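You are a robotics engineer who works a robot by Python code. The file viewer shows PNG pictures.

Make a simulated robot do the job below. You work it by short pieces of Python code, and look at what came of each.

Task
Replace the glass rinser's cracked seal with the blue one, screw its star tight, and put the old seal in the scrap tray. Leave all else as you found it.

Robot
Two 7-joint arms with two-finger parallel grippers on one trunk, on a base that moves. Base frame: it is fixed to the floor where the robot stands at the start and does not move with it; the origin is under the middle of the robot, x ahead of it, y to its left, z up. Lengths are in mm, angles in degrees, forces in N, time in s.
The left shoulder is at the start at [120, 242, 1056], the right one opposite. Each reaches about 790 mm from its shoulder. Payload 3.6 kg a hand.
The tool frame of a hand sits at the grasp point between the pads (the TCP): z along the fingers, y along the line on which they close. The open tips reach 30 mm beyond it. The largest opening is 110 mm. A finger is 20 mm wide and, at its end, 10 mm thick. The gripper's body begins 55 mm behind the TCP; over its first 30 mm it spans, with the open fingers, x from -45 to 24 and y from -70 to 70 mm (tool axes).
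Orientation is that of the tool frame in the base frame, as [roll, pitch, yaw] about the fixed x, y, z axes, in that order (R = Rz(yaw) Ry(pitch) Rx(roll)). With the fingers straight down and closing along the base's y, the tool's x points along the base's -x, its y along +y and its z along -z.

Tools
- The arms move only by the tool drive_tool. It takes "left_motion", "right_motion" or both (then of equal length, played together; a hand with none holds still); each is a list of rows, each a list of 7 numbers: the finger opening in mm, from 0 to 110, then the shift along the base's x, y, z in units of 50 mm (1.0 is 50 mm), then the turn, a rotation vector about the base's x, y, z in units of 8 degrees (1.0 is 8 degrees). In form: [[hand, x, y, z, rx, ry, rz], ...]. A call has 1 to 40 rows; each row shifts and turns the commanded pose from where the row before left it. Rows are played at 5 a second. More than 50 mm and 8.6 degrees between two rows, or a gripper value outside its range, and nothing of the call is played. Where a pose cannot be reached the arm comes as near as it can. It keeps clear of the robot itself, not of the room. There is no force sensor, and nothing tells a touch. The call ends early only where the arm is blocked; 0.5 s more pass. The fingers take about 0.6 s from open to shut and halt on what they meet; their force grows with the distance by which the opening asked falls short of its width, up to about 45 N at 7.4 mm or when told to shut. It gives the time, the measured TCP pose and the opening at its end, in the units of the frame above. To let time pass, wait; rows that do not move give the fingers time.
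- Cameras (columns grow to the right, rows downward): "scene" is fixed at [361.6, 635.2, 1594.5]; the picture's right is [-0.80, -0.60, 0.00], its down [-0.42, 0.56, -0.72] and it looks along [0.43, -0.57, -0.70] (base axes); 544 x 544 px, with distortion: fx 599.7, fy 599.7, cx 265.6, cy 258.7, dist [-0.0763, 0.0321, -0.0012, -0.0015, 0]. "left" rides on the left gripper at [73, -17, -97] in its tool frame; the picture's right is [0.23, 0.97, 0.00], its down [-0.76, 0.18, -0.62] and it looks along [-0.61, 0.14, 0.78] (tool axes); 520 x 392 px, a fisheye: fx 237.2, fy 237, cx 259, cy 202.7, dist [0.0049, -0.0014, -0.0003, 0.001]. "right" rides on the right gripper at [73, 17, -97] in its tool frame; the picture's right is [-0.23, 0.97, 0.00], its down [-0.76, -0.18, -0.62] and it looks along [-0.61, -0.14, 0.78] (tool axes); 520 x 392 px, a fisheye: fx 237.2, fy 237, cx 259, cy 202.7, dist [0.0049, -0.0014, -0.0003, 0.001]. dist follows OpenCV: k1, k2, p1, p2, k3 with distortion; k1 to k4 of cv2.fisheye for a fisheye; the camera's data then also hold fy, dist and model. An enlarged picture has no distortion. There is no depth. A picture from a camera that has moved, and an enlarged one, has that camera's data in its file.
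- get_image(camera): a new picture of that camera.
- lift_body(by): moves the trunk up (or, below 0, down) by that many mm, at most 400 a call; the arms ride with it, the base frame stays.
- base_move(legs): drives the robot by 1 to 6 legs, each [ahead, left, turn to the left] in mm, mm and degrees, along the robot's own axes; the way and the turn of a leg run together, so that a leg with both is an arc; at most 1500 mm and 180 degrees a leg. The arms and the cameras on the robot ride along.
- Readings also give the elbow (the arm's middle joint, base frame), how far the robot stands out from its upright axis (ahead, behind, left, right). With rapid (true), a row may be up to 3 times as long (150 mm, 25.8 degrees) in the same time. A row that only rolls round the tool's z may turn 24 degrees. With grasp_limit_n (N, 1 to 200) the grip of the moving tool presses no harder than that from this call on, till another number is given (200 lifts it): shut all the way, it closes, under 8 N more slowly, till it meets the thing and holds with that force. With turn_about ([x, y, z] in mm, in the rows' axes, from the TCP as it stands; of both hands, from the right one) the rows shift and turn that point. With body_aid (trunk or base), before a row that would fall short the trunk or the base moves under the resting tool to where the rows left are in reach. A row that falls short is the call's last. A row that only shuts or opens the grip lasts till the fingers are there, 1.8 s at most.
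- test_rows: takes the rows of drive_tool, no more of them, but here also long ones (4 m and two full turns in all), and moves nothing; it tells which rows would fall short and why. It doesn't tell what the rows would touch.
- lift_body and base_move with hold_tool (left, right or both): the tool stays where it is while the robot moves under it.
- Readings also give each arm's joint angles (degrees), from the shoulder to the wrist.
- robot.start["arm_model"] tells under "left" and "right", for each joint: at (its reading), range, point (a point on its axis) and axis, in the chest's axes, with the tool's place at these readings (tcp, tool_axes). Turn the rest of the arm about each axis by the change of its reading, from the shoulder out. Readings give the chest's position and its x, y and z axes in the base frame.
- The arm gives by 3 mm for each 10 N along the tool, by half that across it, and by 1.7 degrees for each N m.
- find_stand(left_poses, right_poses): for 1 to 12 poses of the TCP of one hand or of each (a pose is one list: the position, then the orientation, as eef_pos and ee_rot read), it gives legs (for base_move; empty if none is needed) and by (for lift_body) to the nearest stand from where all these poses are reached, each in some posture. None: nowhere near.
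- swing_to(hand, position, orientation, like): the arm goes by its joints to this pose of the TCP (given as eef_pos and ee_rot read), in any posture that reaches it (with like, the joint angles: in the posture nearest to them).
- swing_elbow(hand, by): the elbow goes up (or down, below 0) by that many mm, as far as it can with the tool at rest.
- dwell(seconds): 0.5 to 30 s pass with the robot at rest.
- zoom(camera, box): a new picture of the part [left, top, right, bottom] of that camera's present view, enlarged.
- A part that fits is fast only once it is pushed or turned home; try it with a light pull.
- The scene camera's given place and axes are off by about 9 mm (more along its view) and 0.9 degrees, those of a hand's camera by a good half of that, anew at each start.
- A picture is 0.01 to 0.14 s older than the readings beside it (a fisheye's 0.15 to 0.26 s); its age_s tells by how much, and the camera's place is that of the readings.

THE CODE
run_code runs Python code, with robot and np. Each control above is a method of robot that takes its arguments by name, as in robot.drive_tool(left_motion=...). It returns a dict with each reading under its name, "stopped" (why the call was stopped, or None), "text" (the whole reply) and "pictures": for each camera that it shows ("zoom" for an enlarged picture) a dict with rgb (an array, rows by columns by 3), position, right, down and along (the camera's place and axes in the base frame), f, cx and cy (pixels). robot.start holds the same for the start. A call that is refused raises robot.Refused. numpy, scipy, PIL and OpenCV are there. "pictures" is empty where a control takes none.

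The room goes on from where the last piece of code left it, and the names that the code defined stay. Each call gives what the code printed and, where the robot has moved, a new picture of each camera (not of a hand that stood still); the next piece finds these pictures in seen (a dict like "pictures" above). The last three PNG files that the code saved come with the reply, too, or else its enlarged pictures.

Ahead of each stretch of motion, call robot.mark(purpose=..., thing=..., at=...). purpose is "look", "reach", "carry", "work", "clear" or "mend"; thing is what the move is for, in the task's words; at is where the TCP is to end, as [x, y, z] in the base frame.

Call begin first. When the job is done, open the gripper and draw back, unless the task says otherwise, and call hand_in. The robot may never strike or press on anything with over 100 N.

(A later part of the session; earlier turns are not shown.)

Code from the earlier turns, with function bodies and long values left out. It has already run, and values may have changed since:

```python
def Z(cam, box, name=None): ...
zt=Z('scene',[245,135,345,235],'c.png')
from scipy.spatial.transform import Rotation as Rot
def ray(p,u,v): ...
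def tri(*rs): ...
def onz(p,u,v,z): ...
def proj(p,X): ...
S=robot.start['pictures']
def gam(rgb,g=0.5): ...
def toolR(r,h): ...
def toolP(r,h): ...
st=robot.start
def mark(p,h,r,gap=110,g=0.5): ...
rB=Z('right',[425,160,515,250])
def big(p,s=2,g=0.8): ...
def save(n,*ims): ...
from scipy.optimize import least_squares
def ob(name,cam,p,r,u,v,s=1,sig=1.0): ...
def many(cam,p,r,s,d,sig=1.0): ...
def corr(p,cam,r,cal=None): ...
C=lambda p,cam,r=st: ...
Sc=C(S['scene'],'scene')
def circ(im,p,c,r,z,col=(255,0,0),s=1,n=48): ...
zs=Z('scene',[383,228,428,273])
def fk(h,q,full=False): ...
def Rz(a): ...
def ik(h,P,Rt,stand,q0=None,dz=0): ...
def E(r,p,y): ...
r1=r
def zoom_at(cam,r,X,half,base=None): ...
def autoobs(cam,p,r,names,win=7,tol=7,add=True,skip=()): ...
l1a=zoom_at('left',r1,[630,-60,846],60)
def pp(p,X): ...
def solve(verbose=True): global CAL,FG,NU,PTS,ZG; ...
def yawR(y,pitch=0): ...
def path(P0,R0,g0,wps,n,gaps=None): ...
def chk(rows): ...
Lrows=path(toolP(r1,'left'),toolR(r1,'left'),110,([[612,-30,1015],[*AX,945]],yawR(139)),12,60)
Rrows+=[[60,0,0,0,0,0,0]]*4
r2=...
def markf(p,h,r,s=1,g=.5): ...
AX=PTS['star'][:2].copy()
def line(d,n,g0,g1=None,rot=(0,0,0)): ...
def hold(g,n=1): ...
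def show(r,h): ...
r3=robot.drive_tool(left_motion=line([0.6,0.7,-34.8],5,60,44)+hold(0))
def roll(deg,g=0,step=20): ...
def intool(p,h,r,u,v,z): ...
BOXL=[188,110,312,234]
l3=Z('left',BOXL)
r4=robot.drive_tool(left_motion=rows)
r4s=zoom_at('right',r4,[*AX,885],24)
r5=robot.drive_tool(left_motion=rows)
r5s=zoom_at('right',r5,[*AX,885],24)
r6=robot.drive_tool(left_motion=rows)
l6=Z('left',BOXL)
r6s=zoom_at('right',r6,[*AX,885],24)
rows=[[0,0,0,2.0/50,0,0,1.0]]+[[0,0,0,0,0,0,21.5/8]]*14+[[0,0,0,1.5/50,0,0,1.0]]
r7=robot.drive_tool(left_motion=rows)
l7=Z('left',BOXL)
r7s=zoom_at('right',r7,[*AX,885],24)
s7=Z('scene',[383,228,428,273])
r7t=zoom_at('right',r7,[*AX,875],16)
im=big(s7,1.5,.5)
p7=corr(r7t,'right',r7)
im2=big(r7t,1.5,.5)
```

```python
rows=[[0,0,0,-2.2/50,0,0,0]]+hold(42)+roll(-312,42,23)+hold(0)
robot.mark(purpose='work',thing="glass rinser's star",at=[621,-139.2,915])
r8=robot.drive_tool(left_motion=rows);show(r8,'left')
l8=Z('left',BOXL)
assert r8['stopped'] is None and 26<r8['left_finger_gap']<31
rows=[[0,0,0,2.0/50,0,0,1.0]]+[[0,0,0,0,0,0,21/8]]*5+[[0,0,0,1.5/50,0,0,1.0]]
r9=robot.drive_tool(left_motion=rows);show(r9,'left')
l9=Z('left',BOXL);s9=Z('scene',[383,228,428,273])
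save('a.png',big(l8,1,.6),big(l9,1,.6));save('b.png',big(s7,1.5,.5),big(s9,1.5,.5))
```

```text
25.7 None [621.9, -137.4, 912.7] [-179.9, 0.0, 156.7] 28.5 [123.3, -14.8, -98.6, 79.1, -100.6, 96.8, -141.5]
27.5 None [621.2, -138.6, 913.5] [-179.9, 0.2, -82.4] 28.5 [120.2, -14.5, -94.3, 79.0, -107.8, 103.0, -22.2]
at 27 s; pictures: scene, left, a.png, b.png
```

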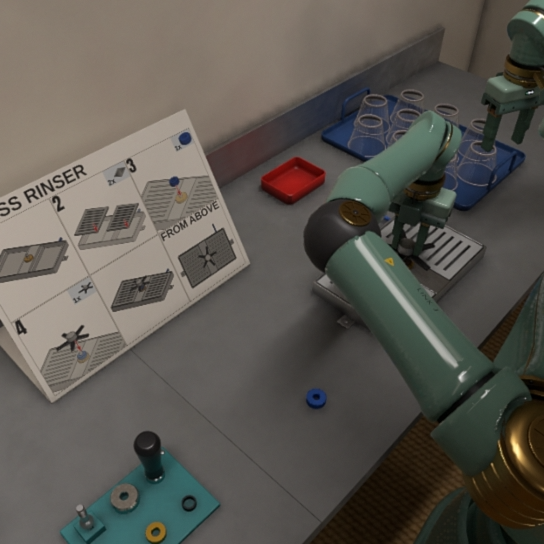

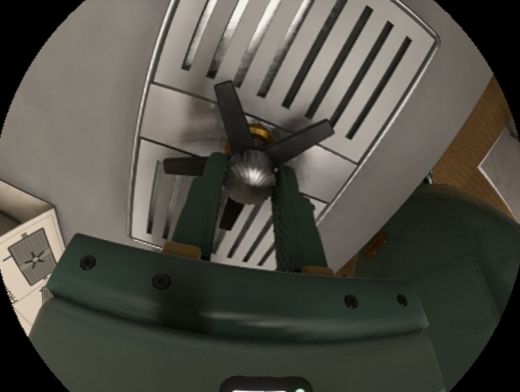

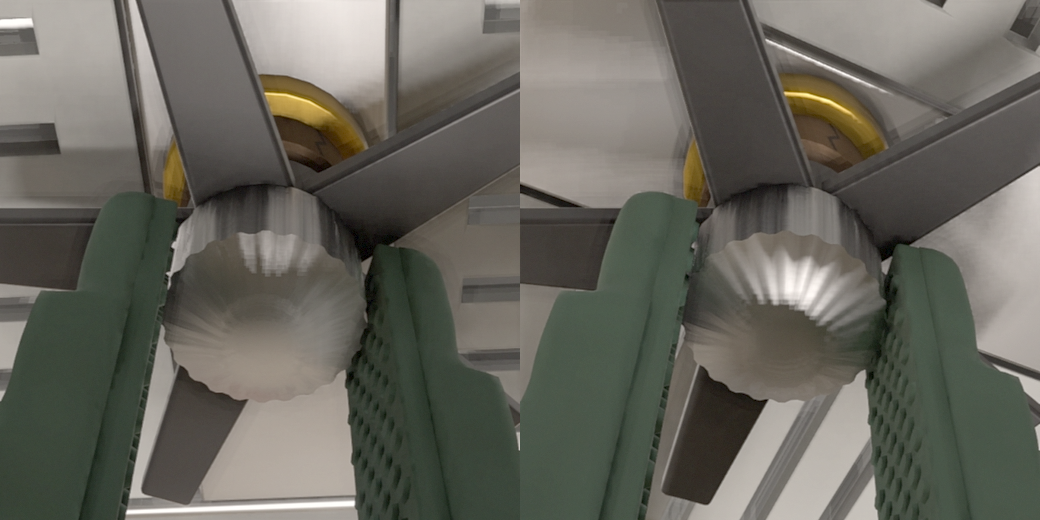

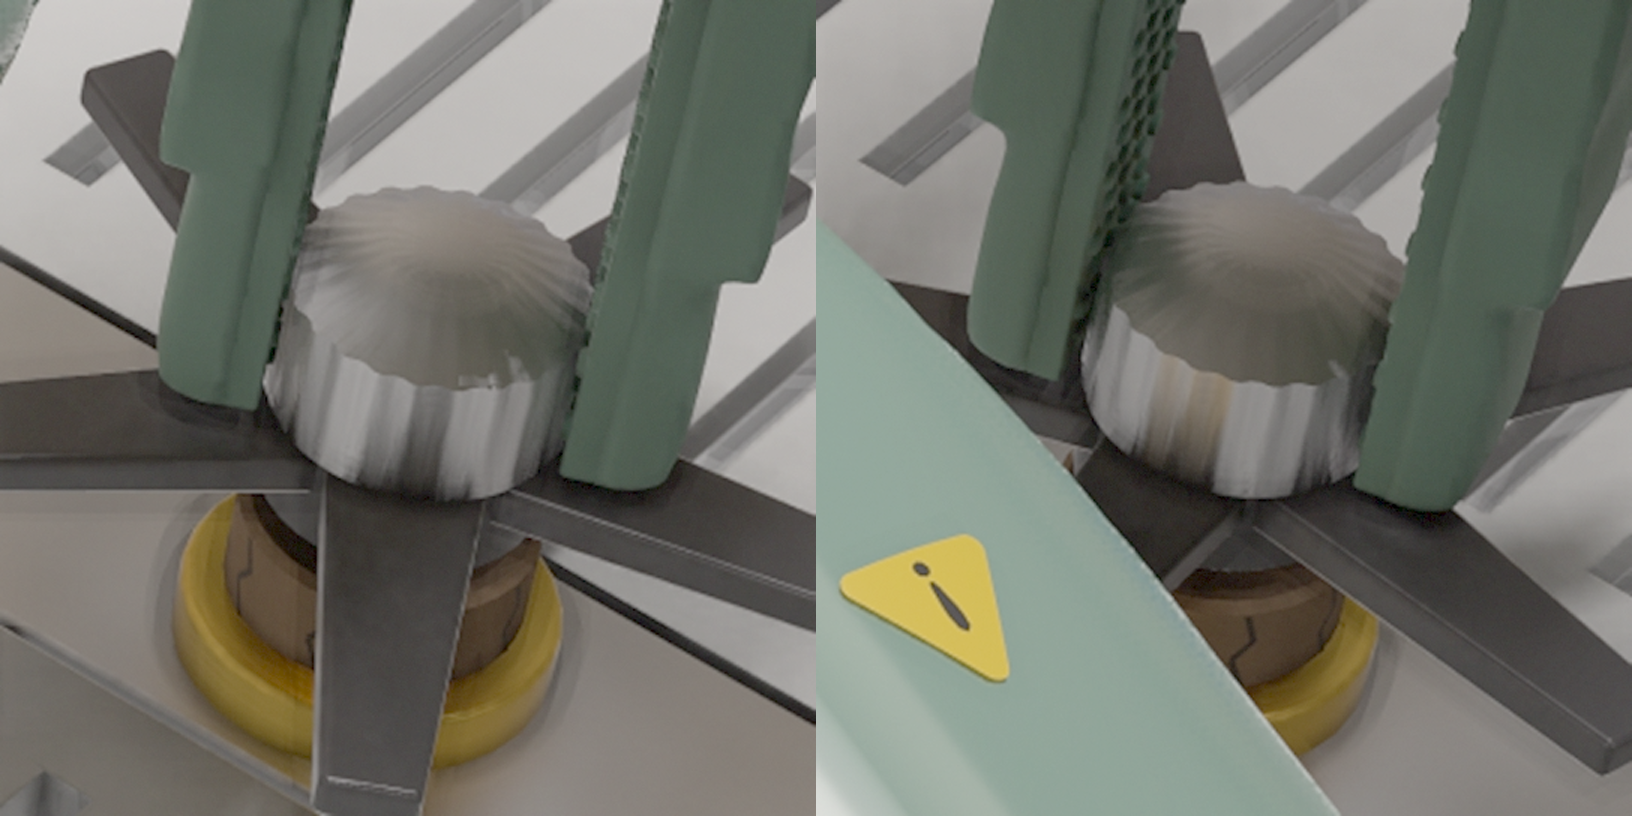

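```python
rows=roll(190,0,22)
print(robot.test_rows(left_motion=rows)['text'])
robot.mark(purpose='work',thing="glass rinser's star",at=[621,-139.2,916])
r10=robot.drive_tool(left_motion=rows);show(r10,'left')
l10=Z('left',BOXL);s10=Z('scene',[383,228,428,273])
save('a.png',big(l8,1,.6),big(l10,1,.6));save('b.png',big(s7,1.5,.5),big(s10,1.5,.5))
```

```text
every row is in reach
29.8 None [622.2, -138.5, 912.9] [-179.9, 0.1, 107.5] 28.5 [103.7, -15.2, -78.8, 78.9, -139.3, 126.2, 156.3]
at 30 s; pictures: scene, left, a.png, b.png
```

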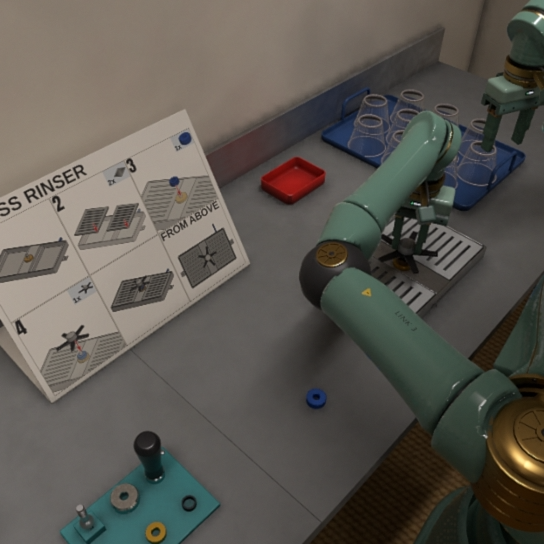

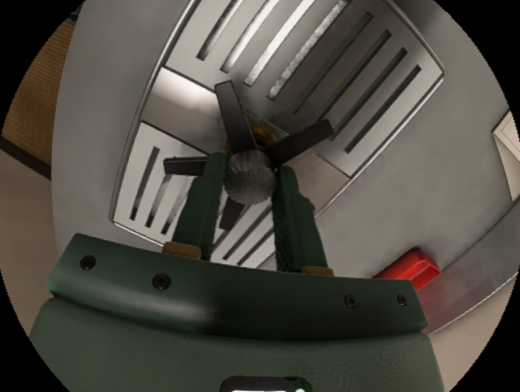

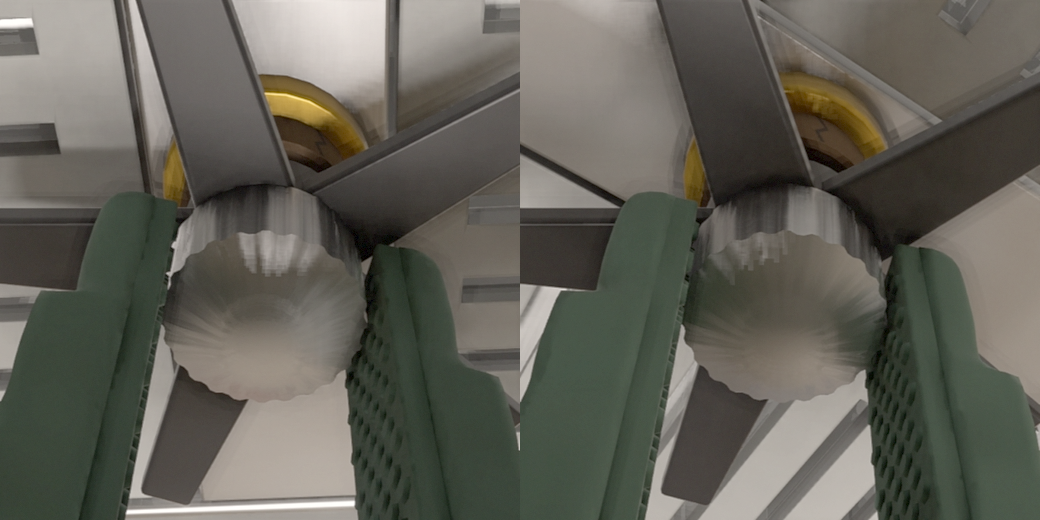

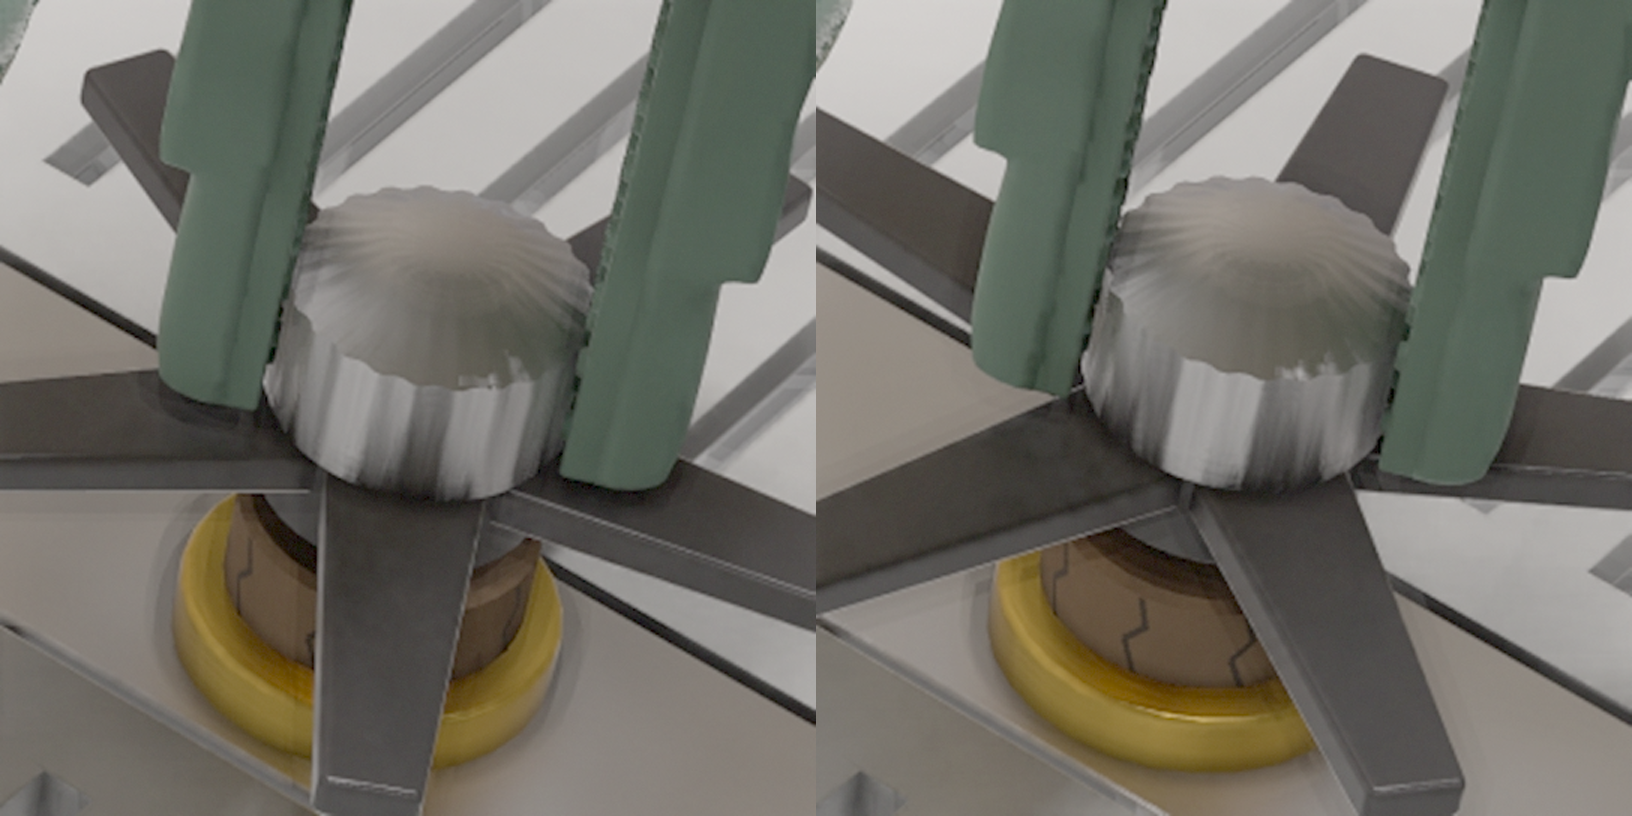

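```python
SB=[383,228,428,273]
robot.mark(purpose='work',thing="glass rinser's star",at=[621,-139.2,917])
r11=robot.drive_tool(left_motion=[[0,0,0,-2.2/50,0,0,0]]+hold(42)+roll(-318,42,23)+hold(0));show(r11,'left')
l11=Z('left',BOXL)
assert r11['stopped'] is None and 26<r11['left_finger_gap']<31
rows=[[0,0,0,2.0/50,0,0,1.0]]+[[0,0,0,0,0,0,21.6/8]]*14+[[0,0,0,1.5/50,0,0,1.0]]
r12=robot.drive_tool(left_motion=rows);show(r12,'left')
l12=Z('left',BOXL);s12=Z('scene',SB)
save('a.png',big(l11,1,.6),big(l12,1,.6));save('b.png',big(s10,1.5,.5),big(s12,1.5,.5))
```

```text
34.4 None [622.2, -138.6, 912.6] [-180.0, 0.2, 149.8] 28.1 [124.0, -14.9, -99.0, 78.9, -99.7, 96.4, -148.5]
38.0 None [621.9, -138.9, 914.6] [-179.9, 0.0, 108.3] 28.1 [105.6, -15.1, -79.7, 79.0, -136.6, 124.7, 158.3]
at 38 s; pictures: scene, a.png, b.png
```

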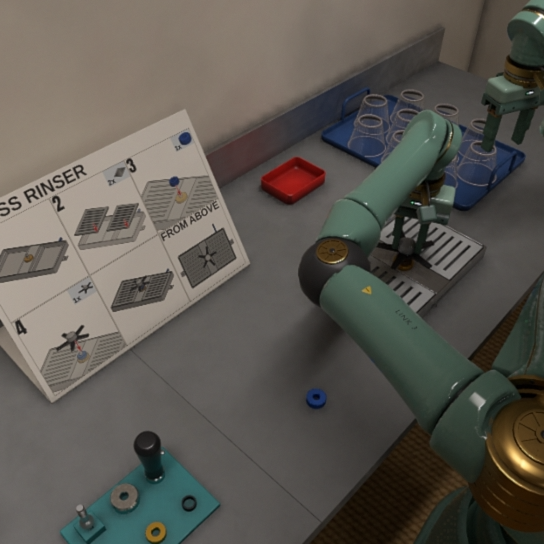

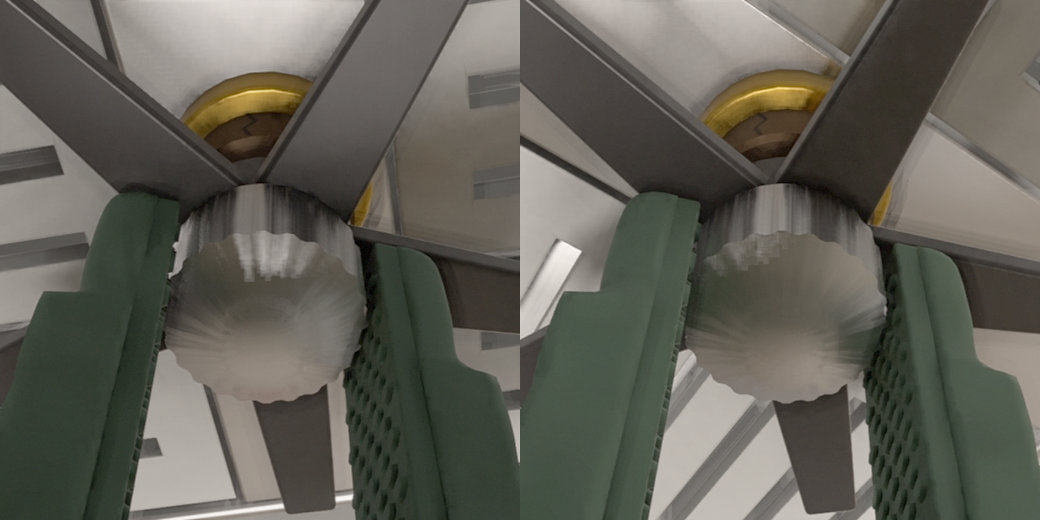

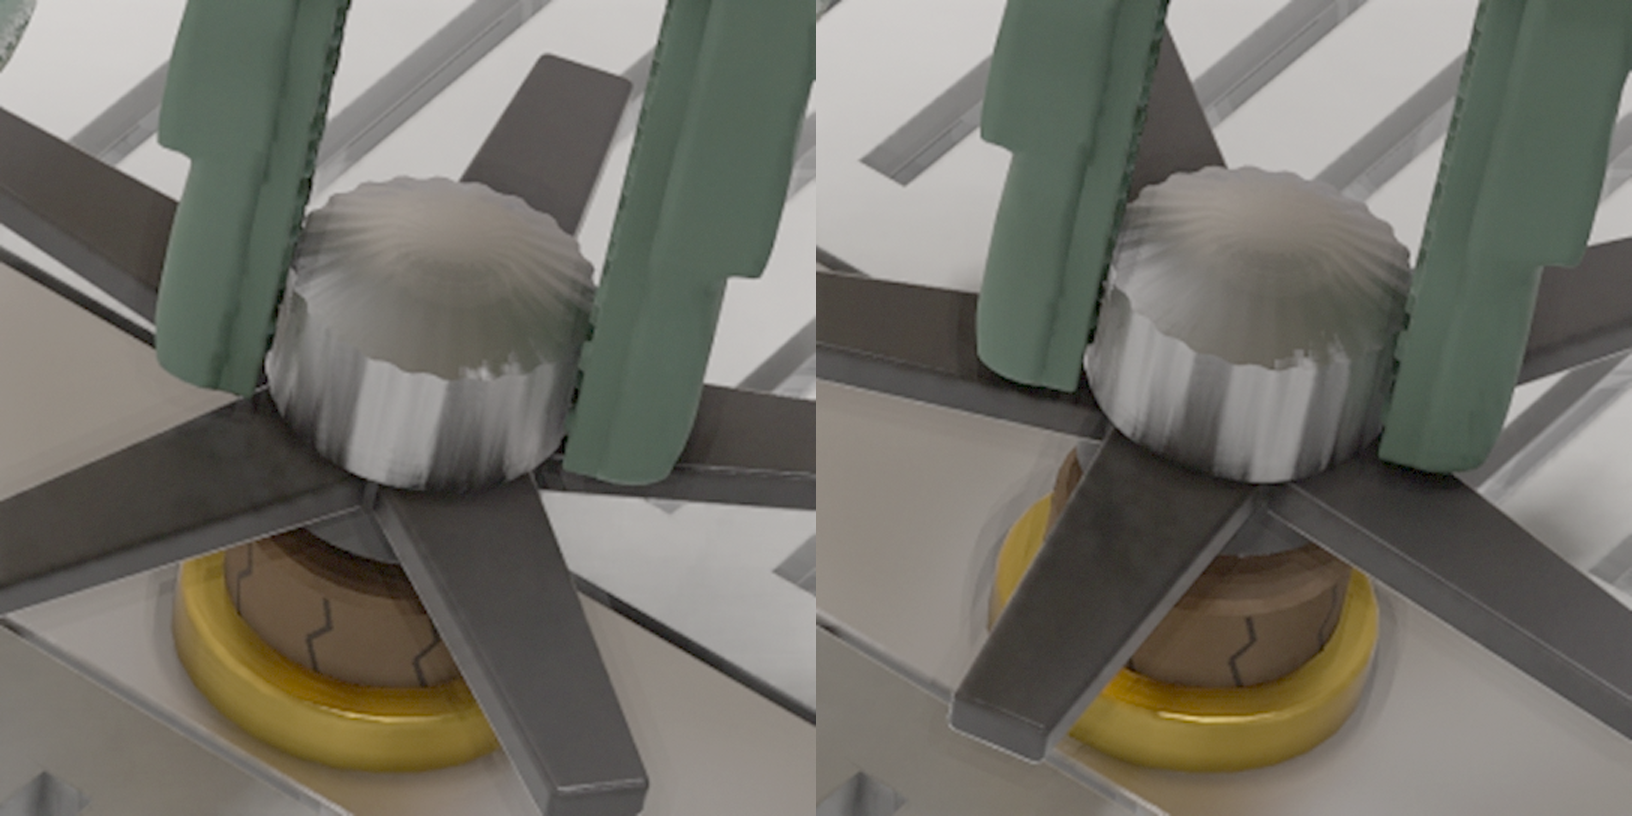

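```python
robot.mark(purpose='work',thing="glass rinser's star",at=[621,-139.2,918])
r13=robot.drive_tool(left_motion=[[0,0,0,-2.0/50,0,0,0]]+hold(42)+roll(-318,42,23)+hold(0));show(r13,'left')
l13=Z('left',BOXL)
assert r13['stopped'] is None and 26<r13['left_finger_gap']<31
rows=[[0,0,0,2.0/50,0,0,1.0]]+[[0,0,0,0,0,0,21.6/8]]*14+[[0,0,0,1.5/50,0,0,1.0]]
r14=robot.drive_tool(left_motion=rows);show(r14,'left')
l14=Z('left',BOXL);s14=Z('scene',SB)
save('a.png',big(l13,1,.6),big(l14,1,.6));save('b.png',big(s12,1.5,.5),big(s14,1.5,.5))
```

```text
42.6 None [622.1, -138.9, 916.2] [-179.9, 0.2, 150.2] 28.6 [125.0, -14.8, -99.7, 79.1, -98.1, 95.3, -148.1]
46.2 None [621.7, -138.6, 919.4] [-179.8, 0.2, 109.0] 28.6 [105.7, -15.0, -80.0, 78.8, -135.5, 123.8, 159.4]
at 46 s; pictures: scene, left, a.png, b.png
```

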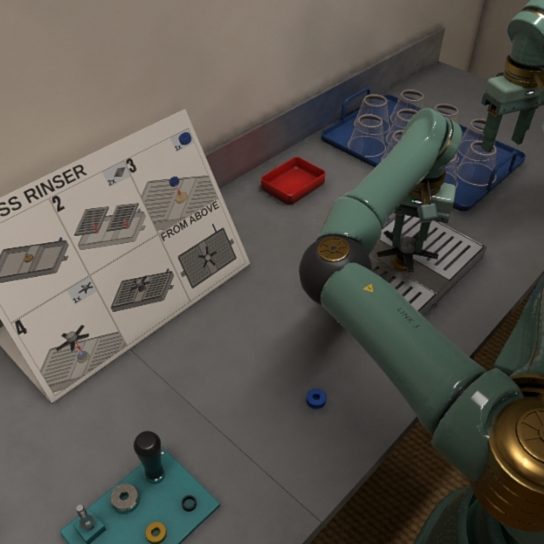

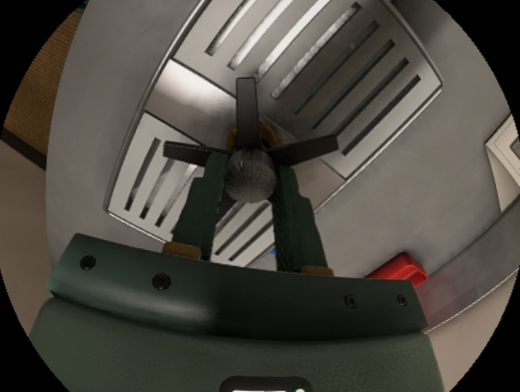

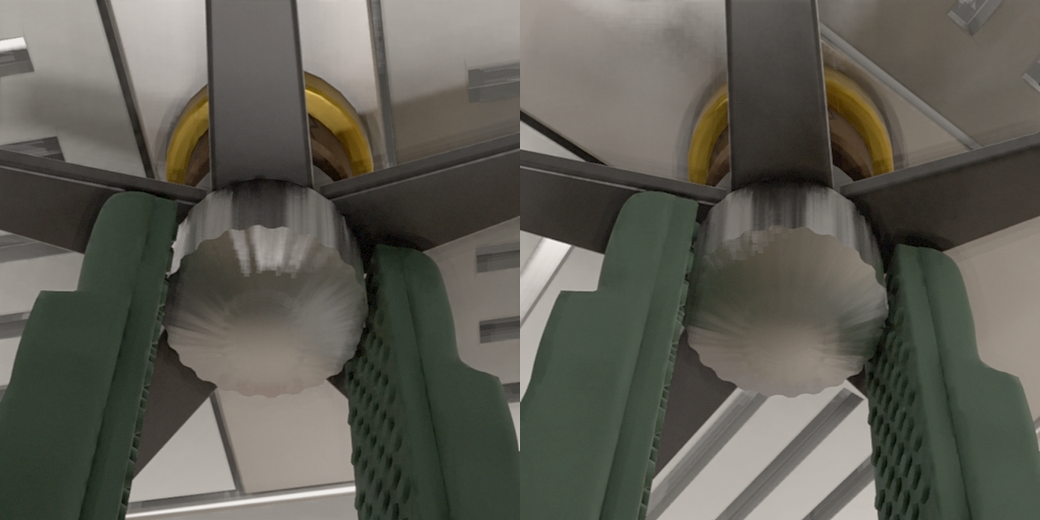

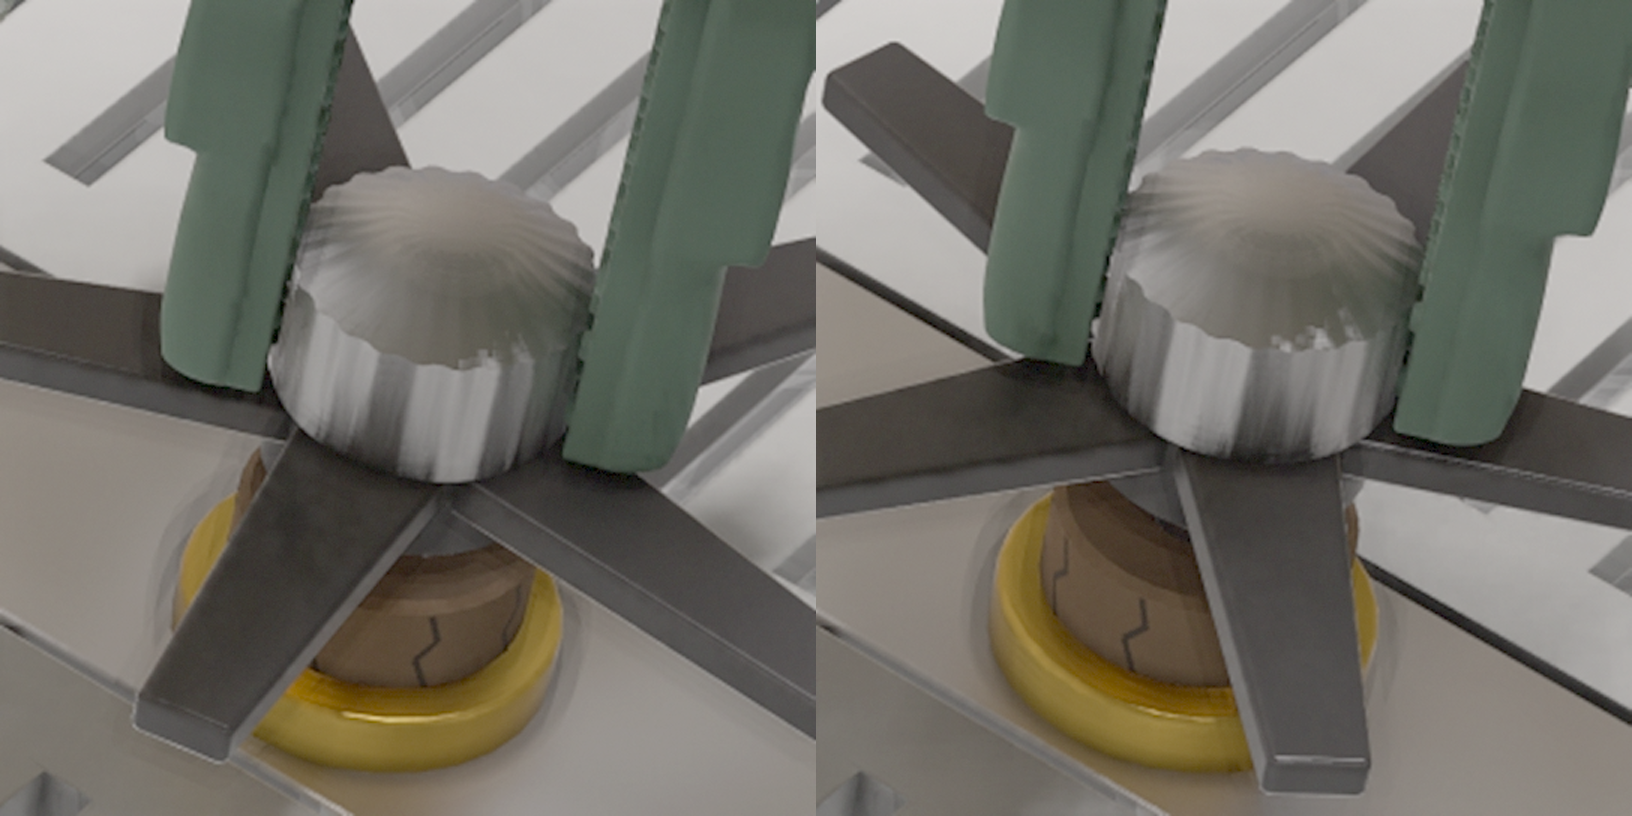

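```python
print('hub in tool',intool(l14,'left',r14,268,311,19.5), intool(l12,'left',r12,265.5,317,18.2))
p1=corr(r1['pictures']['left'],'left',r1) if r1['pictures'] else None
print('knob base',onz(Sc,312/2,950/2,835),'top',tri(ray(Sc,295/2,880/2),ray(corr(rB,'right',st),975/2,660/2)))
print('tap base',onz(p1,443,250,818))
robot.mark(purpose='carry',thing="glass rinser's star",at=[560,385,1030])
r15=robot.drive_tool(left_motion=line([0,0,8],2,0));show(r15,'left')
s15=Z('scene',SB);l15=Z('left',BOXL)
save('a.png',big(s15,1,.5),big(l15,1,.6))
Lrows=path(toolP(r15,'left'),toolR(r15,'left'),0,([[620,-125,975],[600,80,1020],[560,385,1030]],toolR(r15,'left')),17,0)
Rr=path(toolP(r15,'right'),toolR(r15,'right'),60,([[600,-230,1000],[*AX,925]],yawR(150)),11,52)
Rrows=hold(60,6)+Rr
print(chk(Lrows),chk(Rrows),robot.test_rows(left_motion=Lrows,right_motion=Rrows)['text'])
PL=toolP(r15,'left')+50*np.cumsum(np.array(Lrows)[:,1:4],0);PR=toolP(r15,'right')+50*np.cumsum(np.array(Rrows)[:,1:4],0)
print(np.linalg.norm((PL-PR)[:,:2],axis=1))
```

```text
hub in tool [ 1.7 -2.4 19.5] [ 2.2 -1.5 18.2]
knob base [699.2 416.7 835. ] top (array([701.6, 413.9, 920.5]), [0.1822849411094195, 0.18228494110958315])
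Traceback (most recent call last):
  File "code29", line 4, in <module>
    print('tap base',onz(p1,443,250,818))
                     ~~~^^^^^^^^^^^^^^^^
  File "code4", line 19, in onz
    o,d=ray(p,u,v);return o+d*(z-o[2])/d[2]
        ~~~^^^^^^^
  File "code4", line 4, in ray
    m=p.get('model')
      ^^^^^
AttributeError: 'NoneType' object has no attribute 'get'
at 46 s; pictures: none, as the robot has not moved
```

```python
p1=dict(S['left']);p1.update({k:l1a[k] for k in ('position','right','down','along')});p1=corr(p1,'left',r1)
print('tap base',onz(p1,443,250,818),'drip tray',onz(p1,460,212,825))
robot.mark(purpose='carry',thing="glass rinser's star",at=[560,385,1030])
r15=robot.drive_tool(left_motion=line([0,0,8],2,0));show(r15,'left')
s15=Z('scene',SB);l15=Z('left',BOXL)
save('a.png',big(s15,1,.5),big(l15,1,.6))
Lrows=path(toolP(r15,'left'),toolR(r15,'left'),0,([[620,-125,975],[600,80,1020],[560,385,1030]],toolR(r15,'left')),17,0)
Rr=path(toolP(r15,'right'),toolR(r15,'right'),60,([[600,-230,1000],[*AX,925]],yawR(150)),11,52)
Rrows=hold(60,6)+Rr
print(chk(Lrows),chk(Rrows),robot.test_rows(left_motion=Lrows,right_motion=Rrows)['text'])
PL=toolP(r15,'left')+50*np.cumsum(np.array(Lrows)[:,1:4],0);PR=toolP(r15,'right')+50*np.cumsum(np.array(Rrows)[:,1:4],0)
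print(np.linalg.norm((PL-PR)[:,:2],axis=1))
```

```text
tap base [822.5 707.5 818. ] drip tray [685.8 630.6 825. ]
47.2 None [621.7, -140.2, 924.7] [-179.6, 0.1, 108.8] 28.6 [106.8, -15.0, -79.5, 78.5, -134.9, 124.4, 158.8]
max step 51.2 mm 0.0 deg max step 31.1 mm 0.0 deg every row is in reach
[233.8 239.6 250.  270.4 303.2 346.8 384.  413.4 434.2 451.6 466.3 479.4 491.2 502.  511.8 520.5 527.7]
at 47 s; pictures: scene, left, a.png
```

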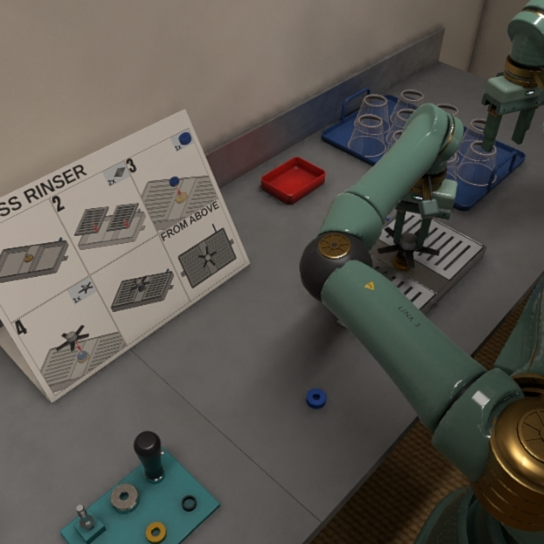

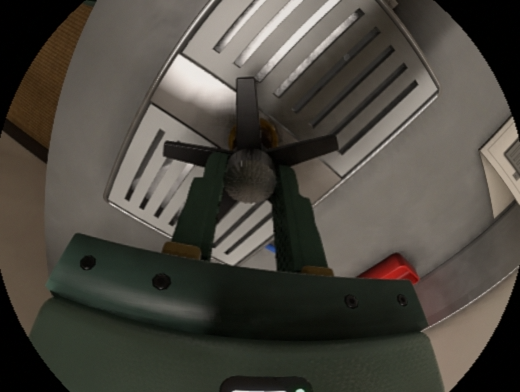

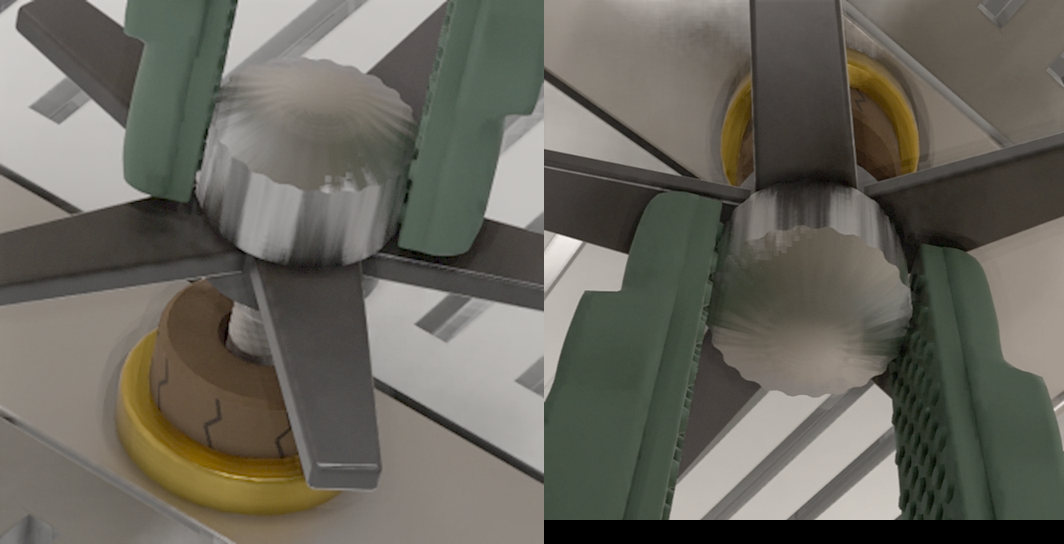

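```python
PL15=np.array([621.8,-139.0,926.5])   # best estimate of the commanded left pose here
Lrows=path(PL15,toolR(r15,'left'),0,([[620,-125,975],[600,80,1020],[560,385,1030]],toolR(r15,'left')),19,0)
for w in Lrows: w[4:]=[0,0,0]
PR0=np.mean([toolP(x,'right') for x in (r2,r3,r4,r5,r6,r7,r8,r9,r10,r11,r12,r13,r14,r15)],0);print(PR0)
RR0=Rot.from_matrix([toolR(x,'right') for x in (r2,r3,r4,r5,r6,r7,r8,r9,r10,r11,r12,r13,r14,r15)]).mean().as_matrix();print(Rot.from_matrix(RR0).as_euler('xyz',degrees=True))
Rrows=hold(60,7)+path(PR0,RR0,60,([[600,-230,1000],[*AX,925]],yawR(150)),12,52)
print(chk(Lrows),chk(Rrows))
robot.mark(purpose='reach',thing="cracked seal",at=[621,-139.2,885])
r16=robot.drive_tool(left_motion=Lrows,right_motion=Rrows);print(r16['text'])
s16=Z('scene',SB);r16a=zoom_at('right',r16,[*AX,862],40,r16['pictures'])
im=big(r16a,2,.6);pc=corr(r16a,'right',r16);circ(im,pc,AX,14.8,865,s=2);circ(im,pc,AX,19,ZG,(0,255,0),s=2);circ(im,pc,AX,4.5,875,(0,255,255),s=2,n=16)
save('a.png',im);save('b.png',big(s16,1.5,.6))
```

```text
[ 564.3 -363.8 1034.4]
[179.8   0.1 150. ]
max step 46.1 mm 0.0 deg max step 28.6 mm 0.0 deg
time_s: 51.8
left_eef_pos: [560.6, 384.7, 1030.3]
left_ee_rot: [-179.6, 0.1, 108.8]
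left_finger_gap: 28.6
left_joint angles: [129.7, 83.3, -78.2, 126.7, -130.8, 154.8, 92.4]
left_elbow: [372.2, 564.2, 1088.3]
right_eef_pos: [619.9, -138.9, 925.1]
right_ee_rot: [-179.7, -0.1, 149.8]
right_finger_gap: 51.9
right_joint angles: [112.9, 43.2, -84.6, 126.4, -119.3, 117.1, -105.1]
right_elbow: [564.4, -420.8, 1084.5]
left joints allow a turn about the tool's z of: [270.0, -80.0]
right joints allow a turn about the tool's z of: [310.0, -70.0]
trunk travel left (down, up): [-175.0, 588.0]
robot x, y, heading: [192.7, 14.3, 0.0]
stands out: [485.0, 311.0, 615.0, 498.0]
chest position: [298.5, 14.5, 1060.9]
chest axes: [[0.9588, 0.0006, -0.2839], [-0.0007, 1.0, -0.0002], [0.2839, 0.0004, 0.9588]]
at 52 s; pictures: scene, right, left, a.png, b.png
```

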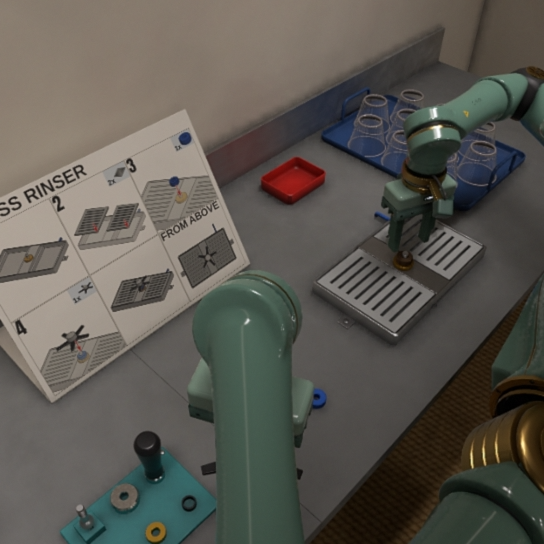

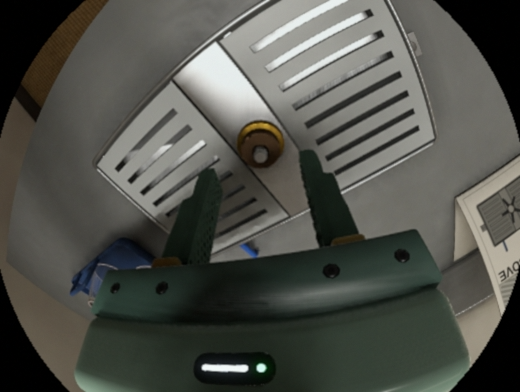

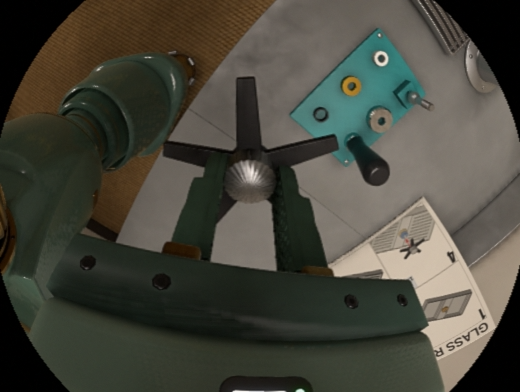

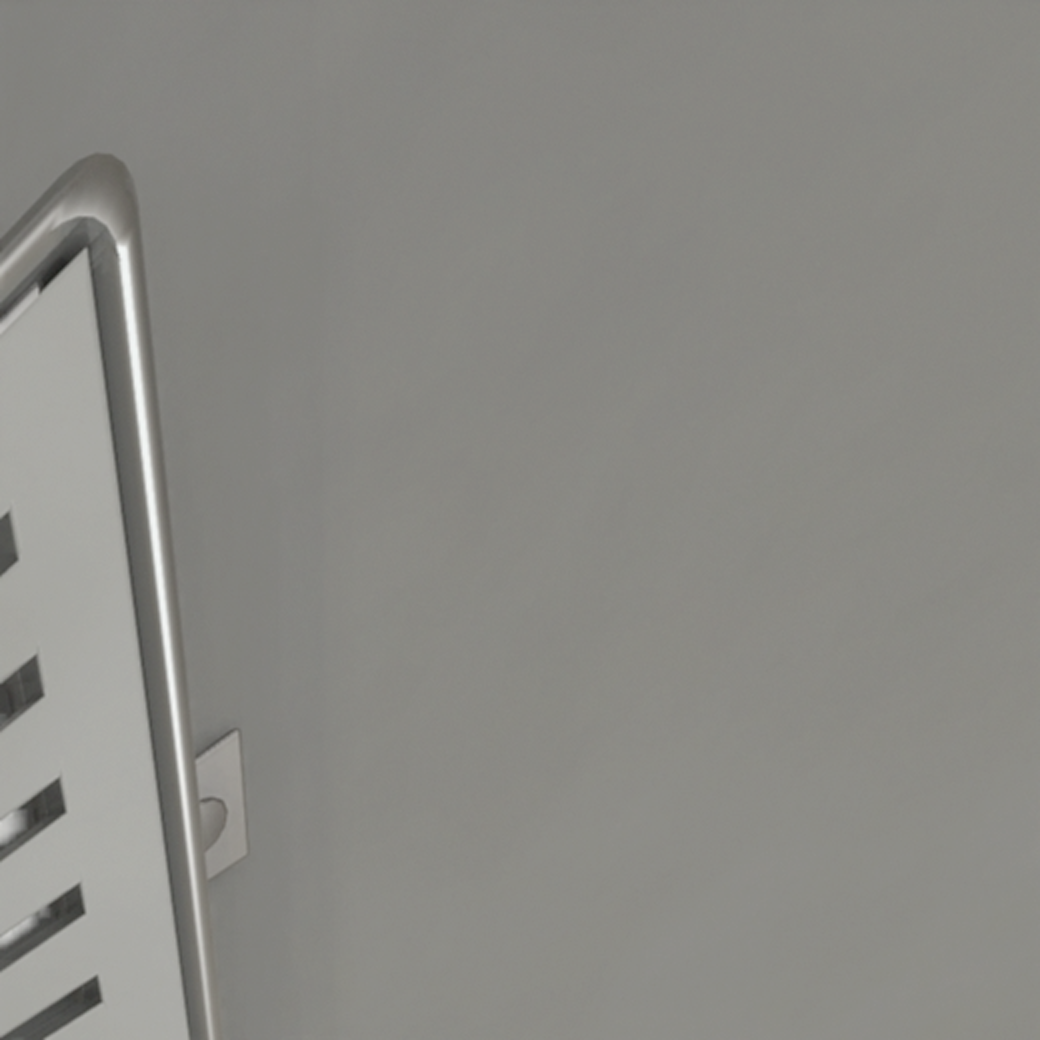

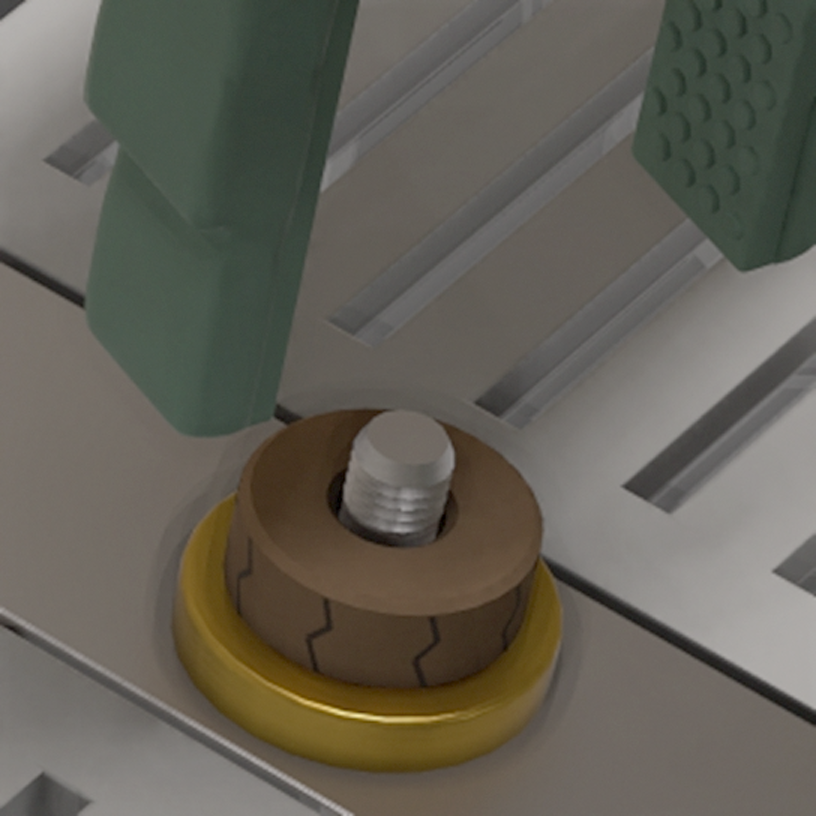

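```python
def zoom_at(cam,r,X,half,base=None):
    p=corr(robot.get_image(camera=cam)['pictures'][cam],cam,r);u,v=proj(p,X)[0]
    W,H=(544,544) if cam=='scene' else (520,392)
    l=int(np.clip(round(u-half),0,W-2*half));t=int(np.clip(round(v-half),0,H-2*half))
    return Z(cam,[l,t,l+2*half,t+2*half])
r16a=zoom_at('right',r16,[*AX,862],36)
im=big(r16a,2,.6);pc=corr(r16a,'right',r16);circ(im,pc,AX,14.8,865,s=2);circ(im,pc,AX,18.6,ZG,(0,255,0),s=2);circ(im,pc,AX,3.8,876,(0,255,255),s=2,n=16)
save('a.png',im)
im=big(s16,1.5,.6);pc=corr(s16,'scene',r16);circ(im,pc,AX,14.8,865,s=1.5);circ(im,pc,AX,18.6,ZG,(0,255,0),s=1.5);circ(im,pc,AX,3.8,876,(0,255,255),s=1.5,n=16);circ(im,pc,AX,14.5,853,(255,0,255),s=1.5)
save('b.png',im)
```

```text
at 52 s; pictures: a.png, b.png
```

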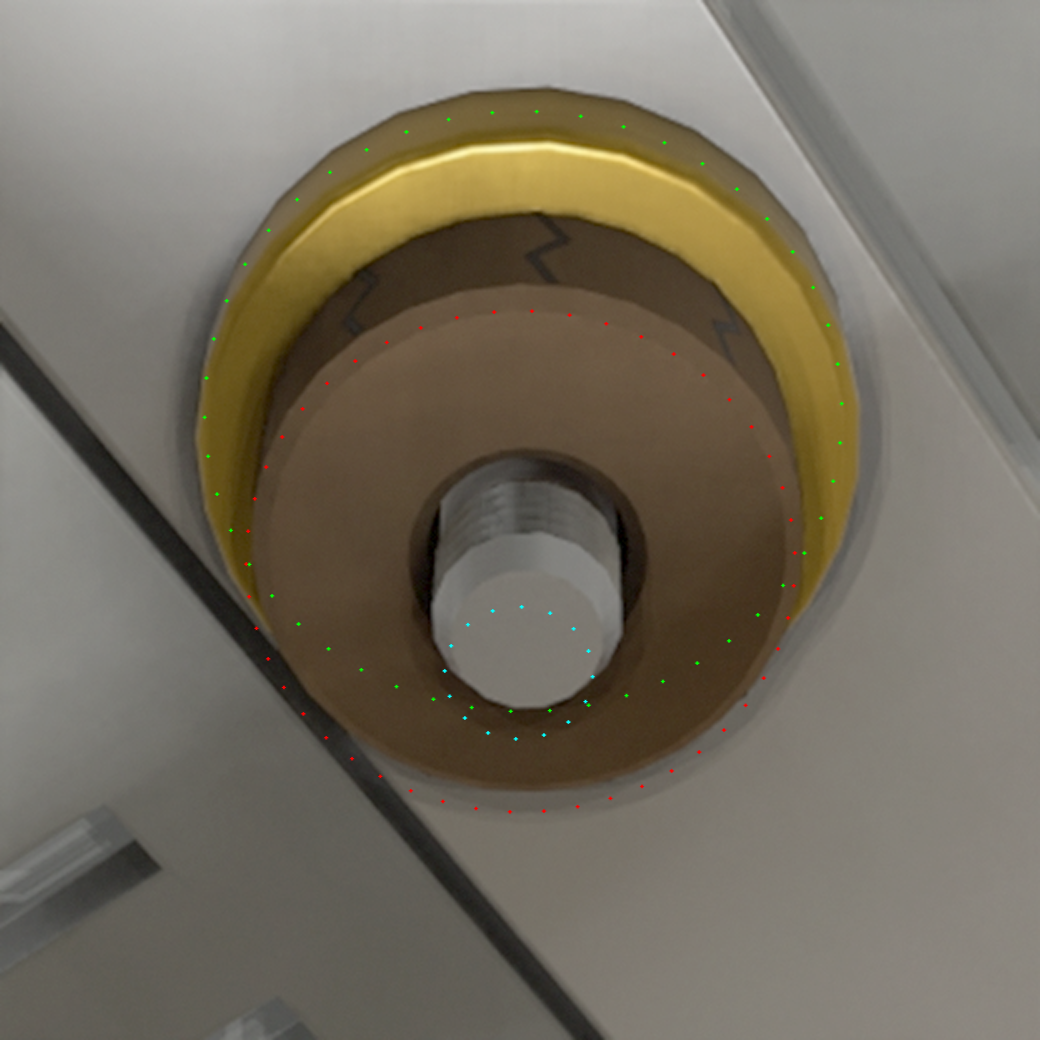

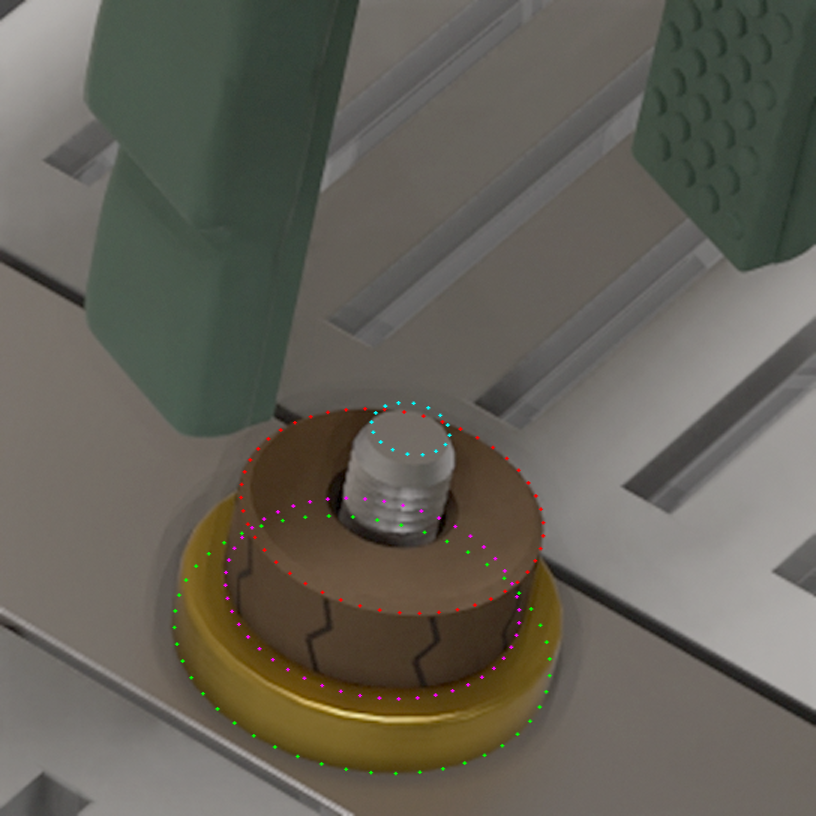

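```python
def fitcirc(p,h,r,uv,rad=None,z=None,s=1):
    """circle, level in the tool frame, through picture points -> centre (tool frame), radius"""
    def f(x):
        zz=x[2] if z is None else z;rr=x[2] if rad is None else rad
        Q=np.array([intool(p,h,r,(u+.5)/s-.5,(v+.5)/s-.5,zz) for u,v in uv])
        return np.linalg.norm(Q[:,:2]-x[:2],axis=1)-rr
    q=least_squares(f,[0,0,40. if z is None else 15.]);return q.x,np.abs(q.fun).max()
with np.printoptions(precision=2):
    print('seal',fitcirc(r16a,'right',r16,[(527,285),(525,790),(251,545),(804,540)],z=60,s=2))
    print('stud',fitcirc(r16a,'right',r16,[(527,571),(526,708),(450,638),(604,640)],z=49.8,s=2))
    print(toolR(r16,'right').T@(np.array([*AX,865])-toolP(r16,'right')))
f1=zoom_at('right',r16,toolP(r16,'right')+toolR(r16,'right')@[0,-26,30],30);f2=zoom_at('right',r16,toolP(r16,'right')+toolR(r16,'right')@[0,26,30],30)
save('a.png',markf(f1,'right',r16),markf(f2,'right',r16))
```

```text
seal (array([ 0.11,  1.28, 14.8 ]), np.float64(0.037633789789857985))
stud (array([0.19, 1.29, 3.93]), np.float64(0.020712484146468757))
[-1.18  0.58 60.1 ]
at 52 s; pictures: a.png
```

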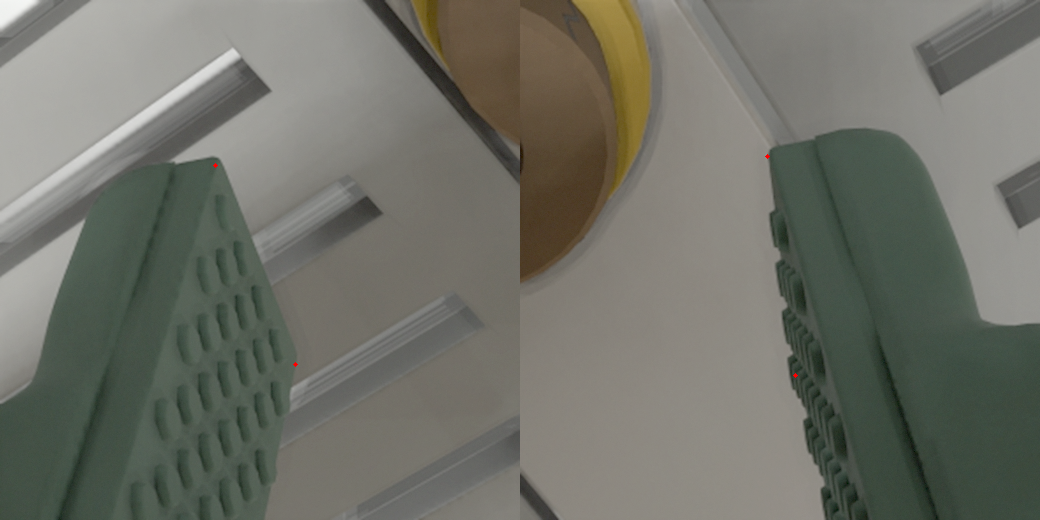

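```python
BOXR=[205,115,329,239]
robot.mark(purpose='reach',thing="cracked seal",at=[621.4,-138.5,886])
r17=robot.drive_tool(right_motion=line([0.45,1.0,-39],5,52,42)+hold(0),grasp_limit_n=15);show(r17,'right')
r17a=Z('right',BOXR);s17=Z('scene',SB)
save('a.png',big(r17a,1.5,.6),big(s17,1.5,.6))
ztc=C(zt,'scene');Q=[onz(ztc,*uv,845) for uv in [(280,118),(438,200),(243,330),(86,238)]];print(Q,np.mean(Q,0),onz(ztc,243,384,819))
print('floor corner',[onz(ztc,277,178,z) for z in (820,822,824)])
```

```text
54.6 None [621.5, -138.8, 888.1] [-179.8, -0.3, 149.8] 28.2 [108.3, 43.5, -87.3, 127.3, -123.2, 112.9, -102.8]
[array([ 968.9, -306.3,  845. ]), array([ 886.5, -296.8,  845. ]), array([ 899.7, -181.5,  845. ]), array([ 982.1, -192.5,  845. ])] [ 934.3 -244.3  845. ] [ 899.2 -182.2  819. ]
floor corner [array([ 965.5, -300.9,  820. ]), array([ 963.9, -298.5,  822. ]), array([ 962.3, -296.1,  824. ])]
at 55 s; pictures: scene, right, a.png
```

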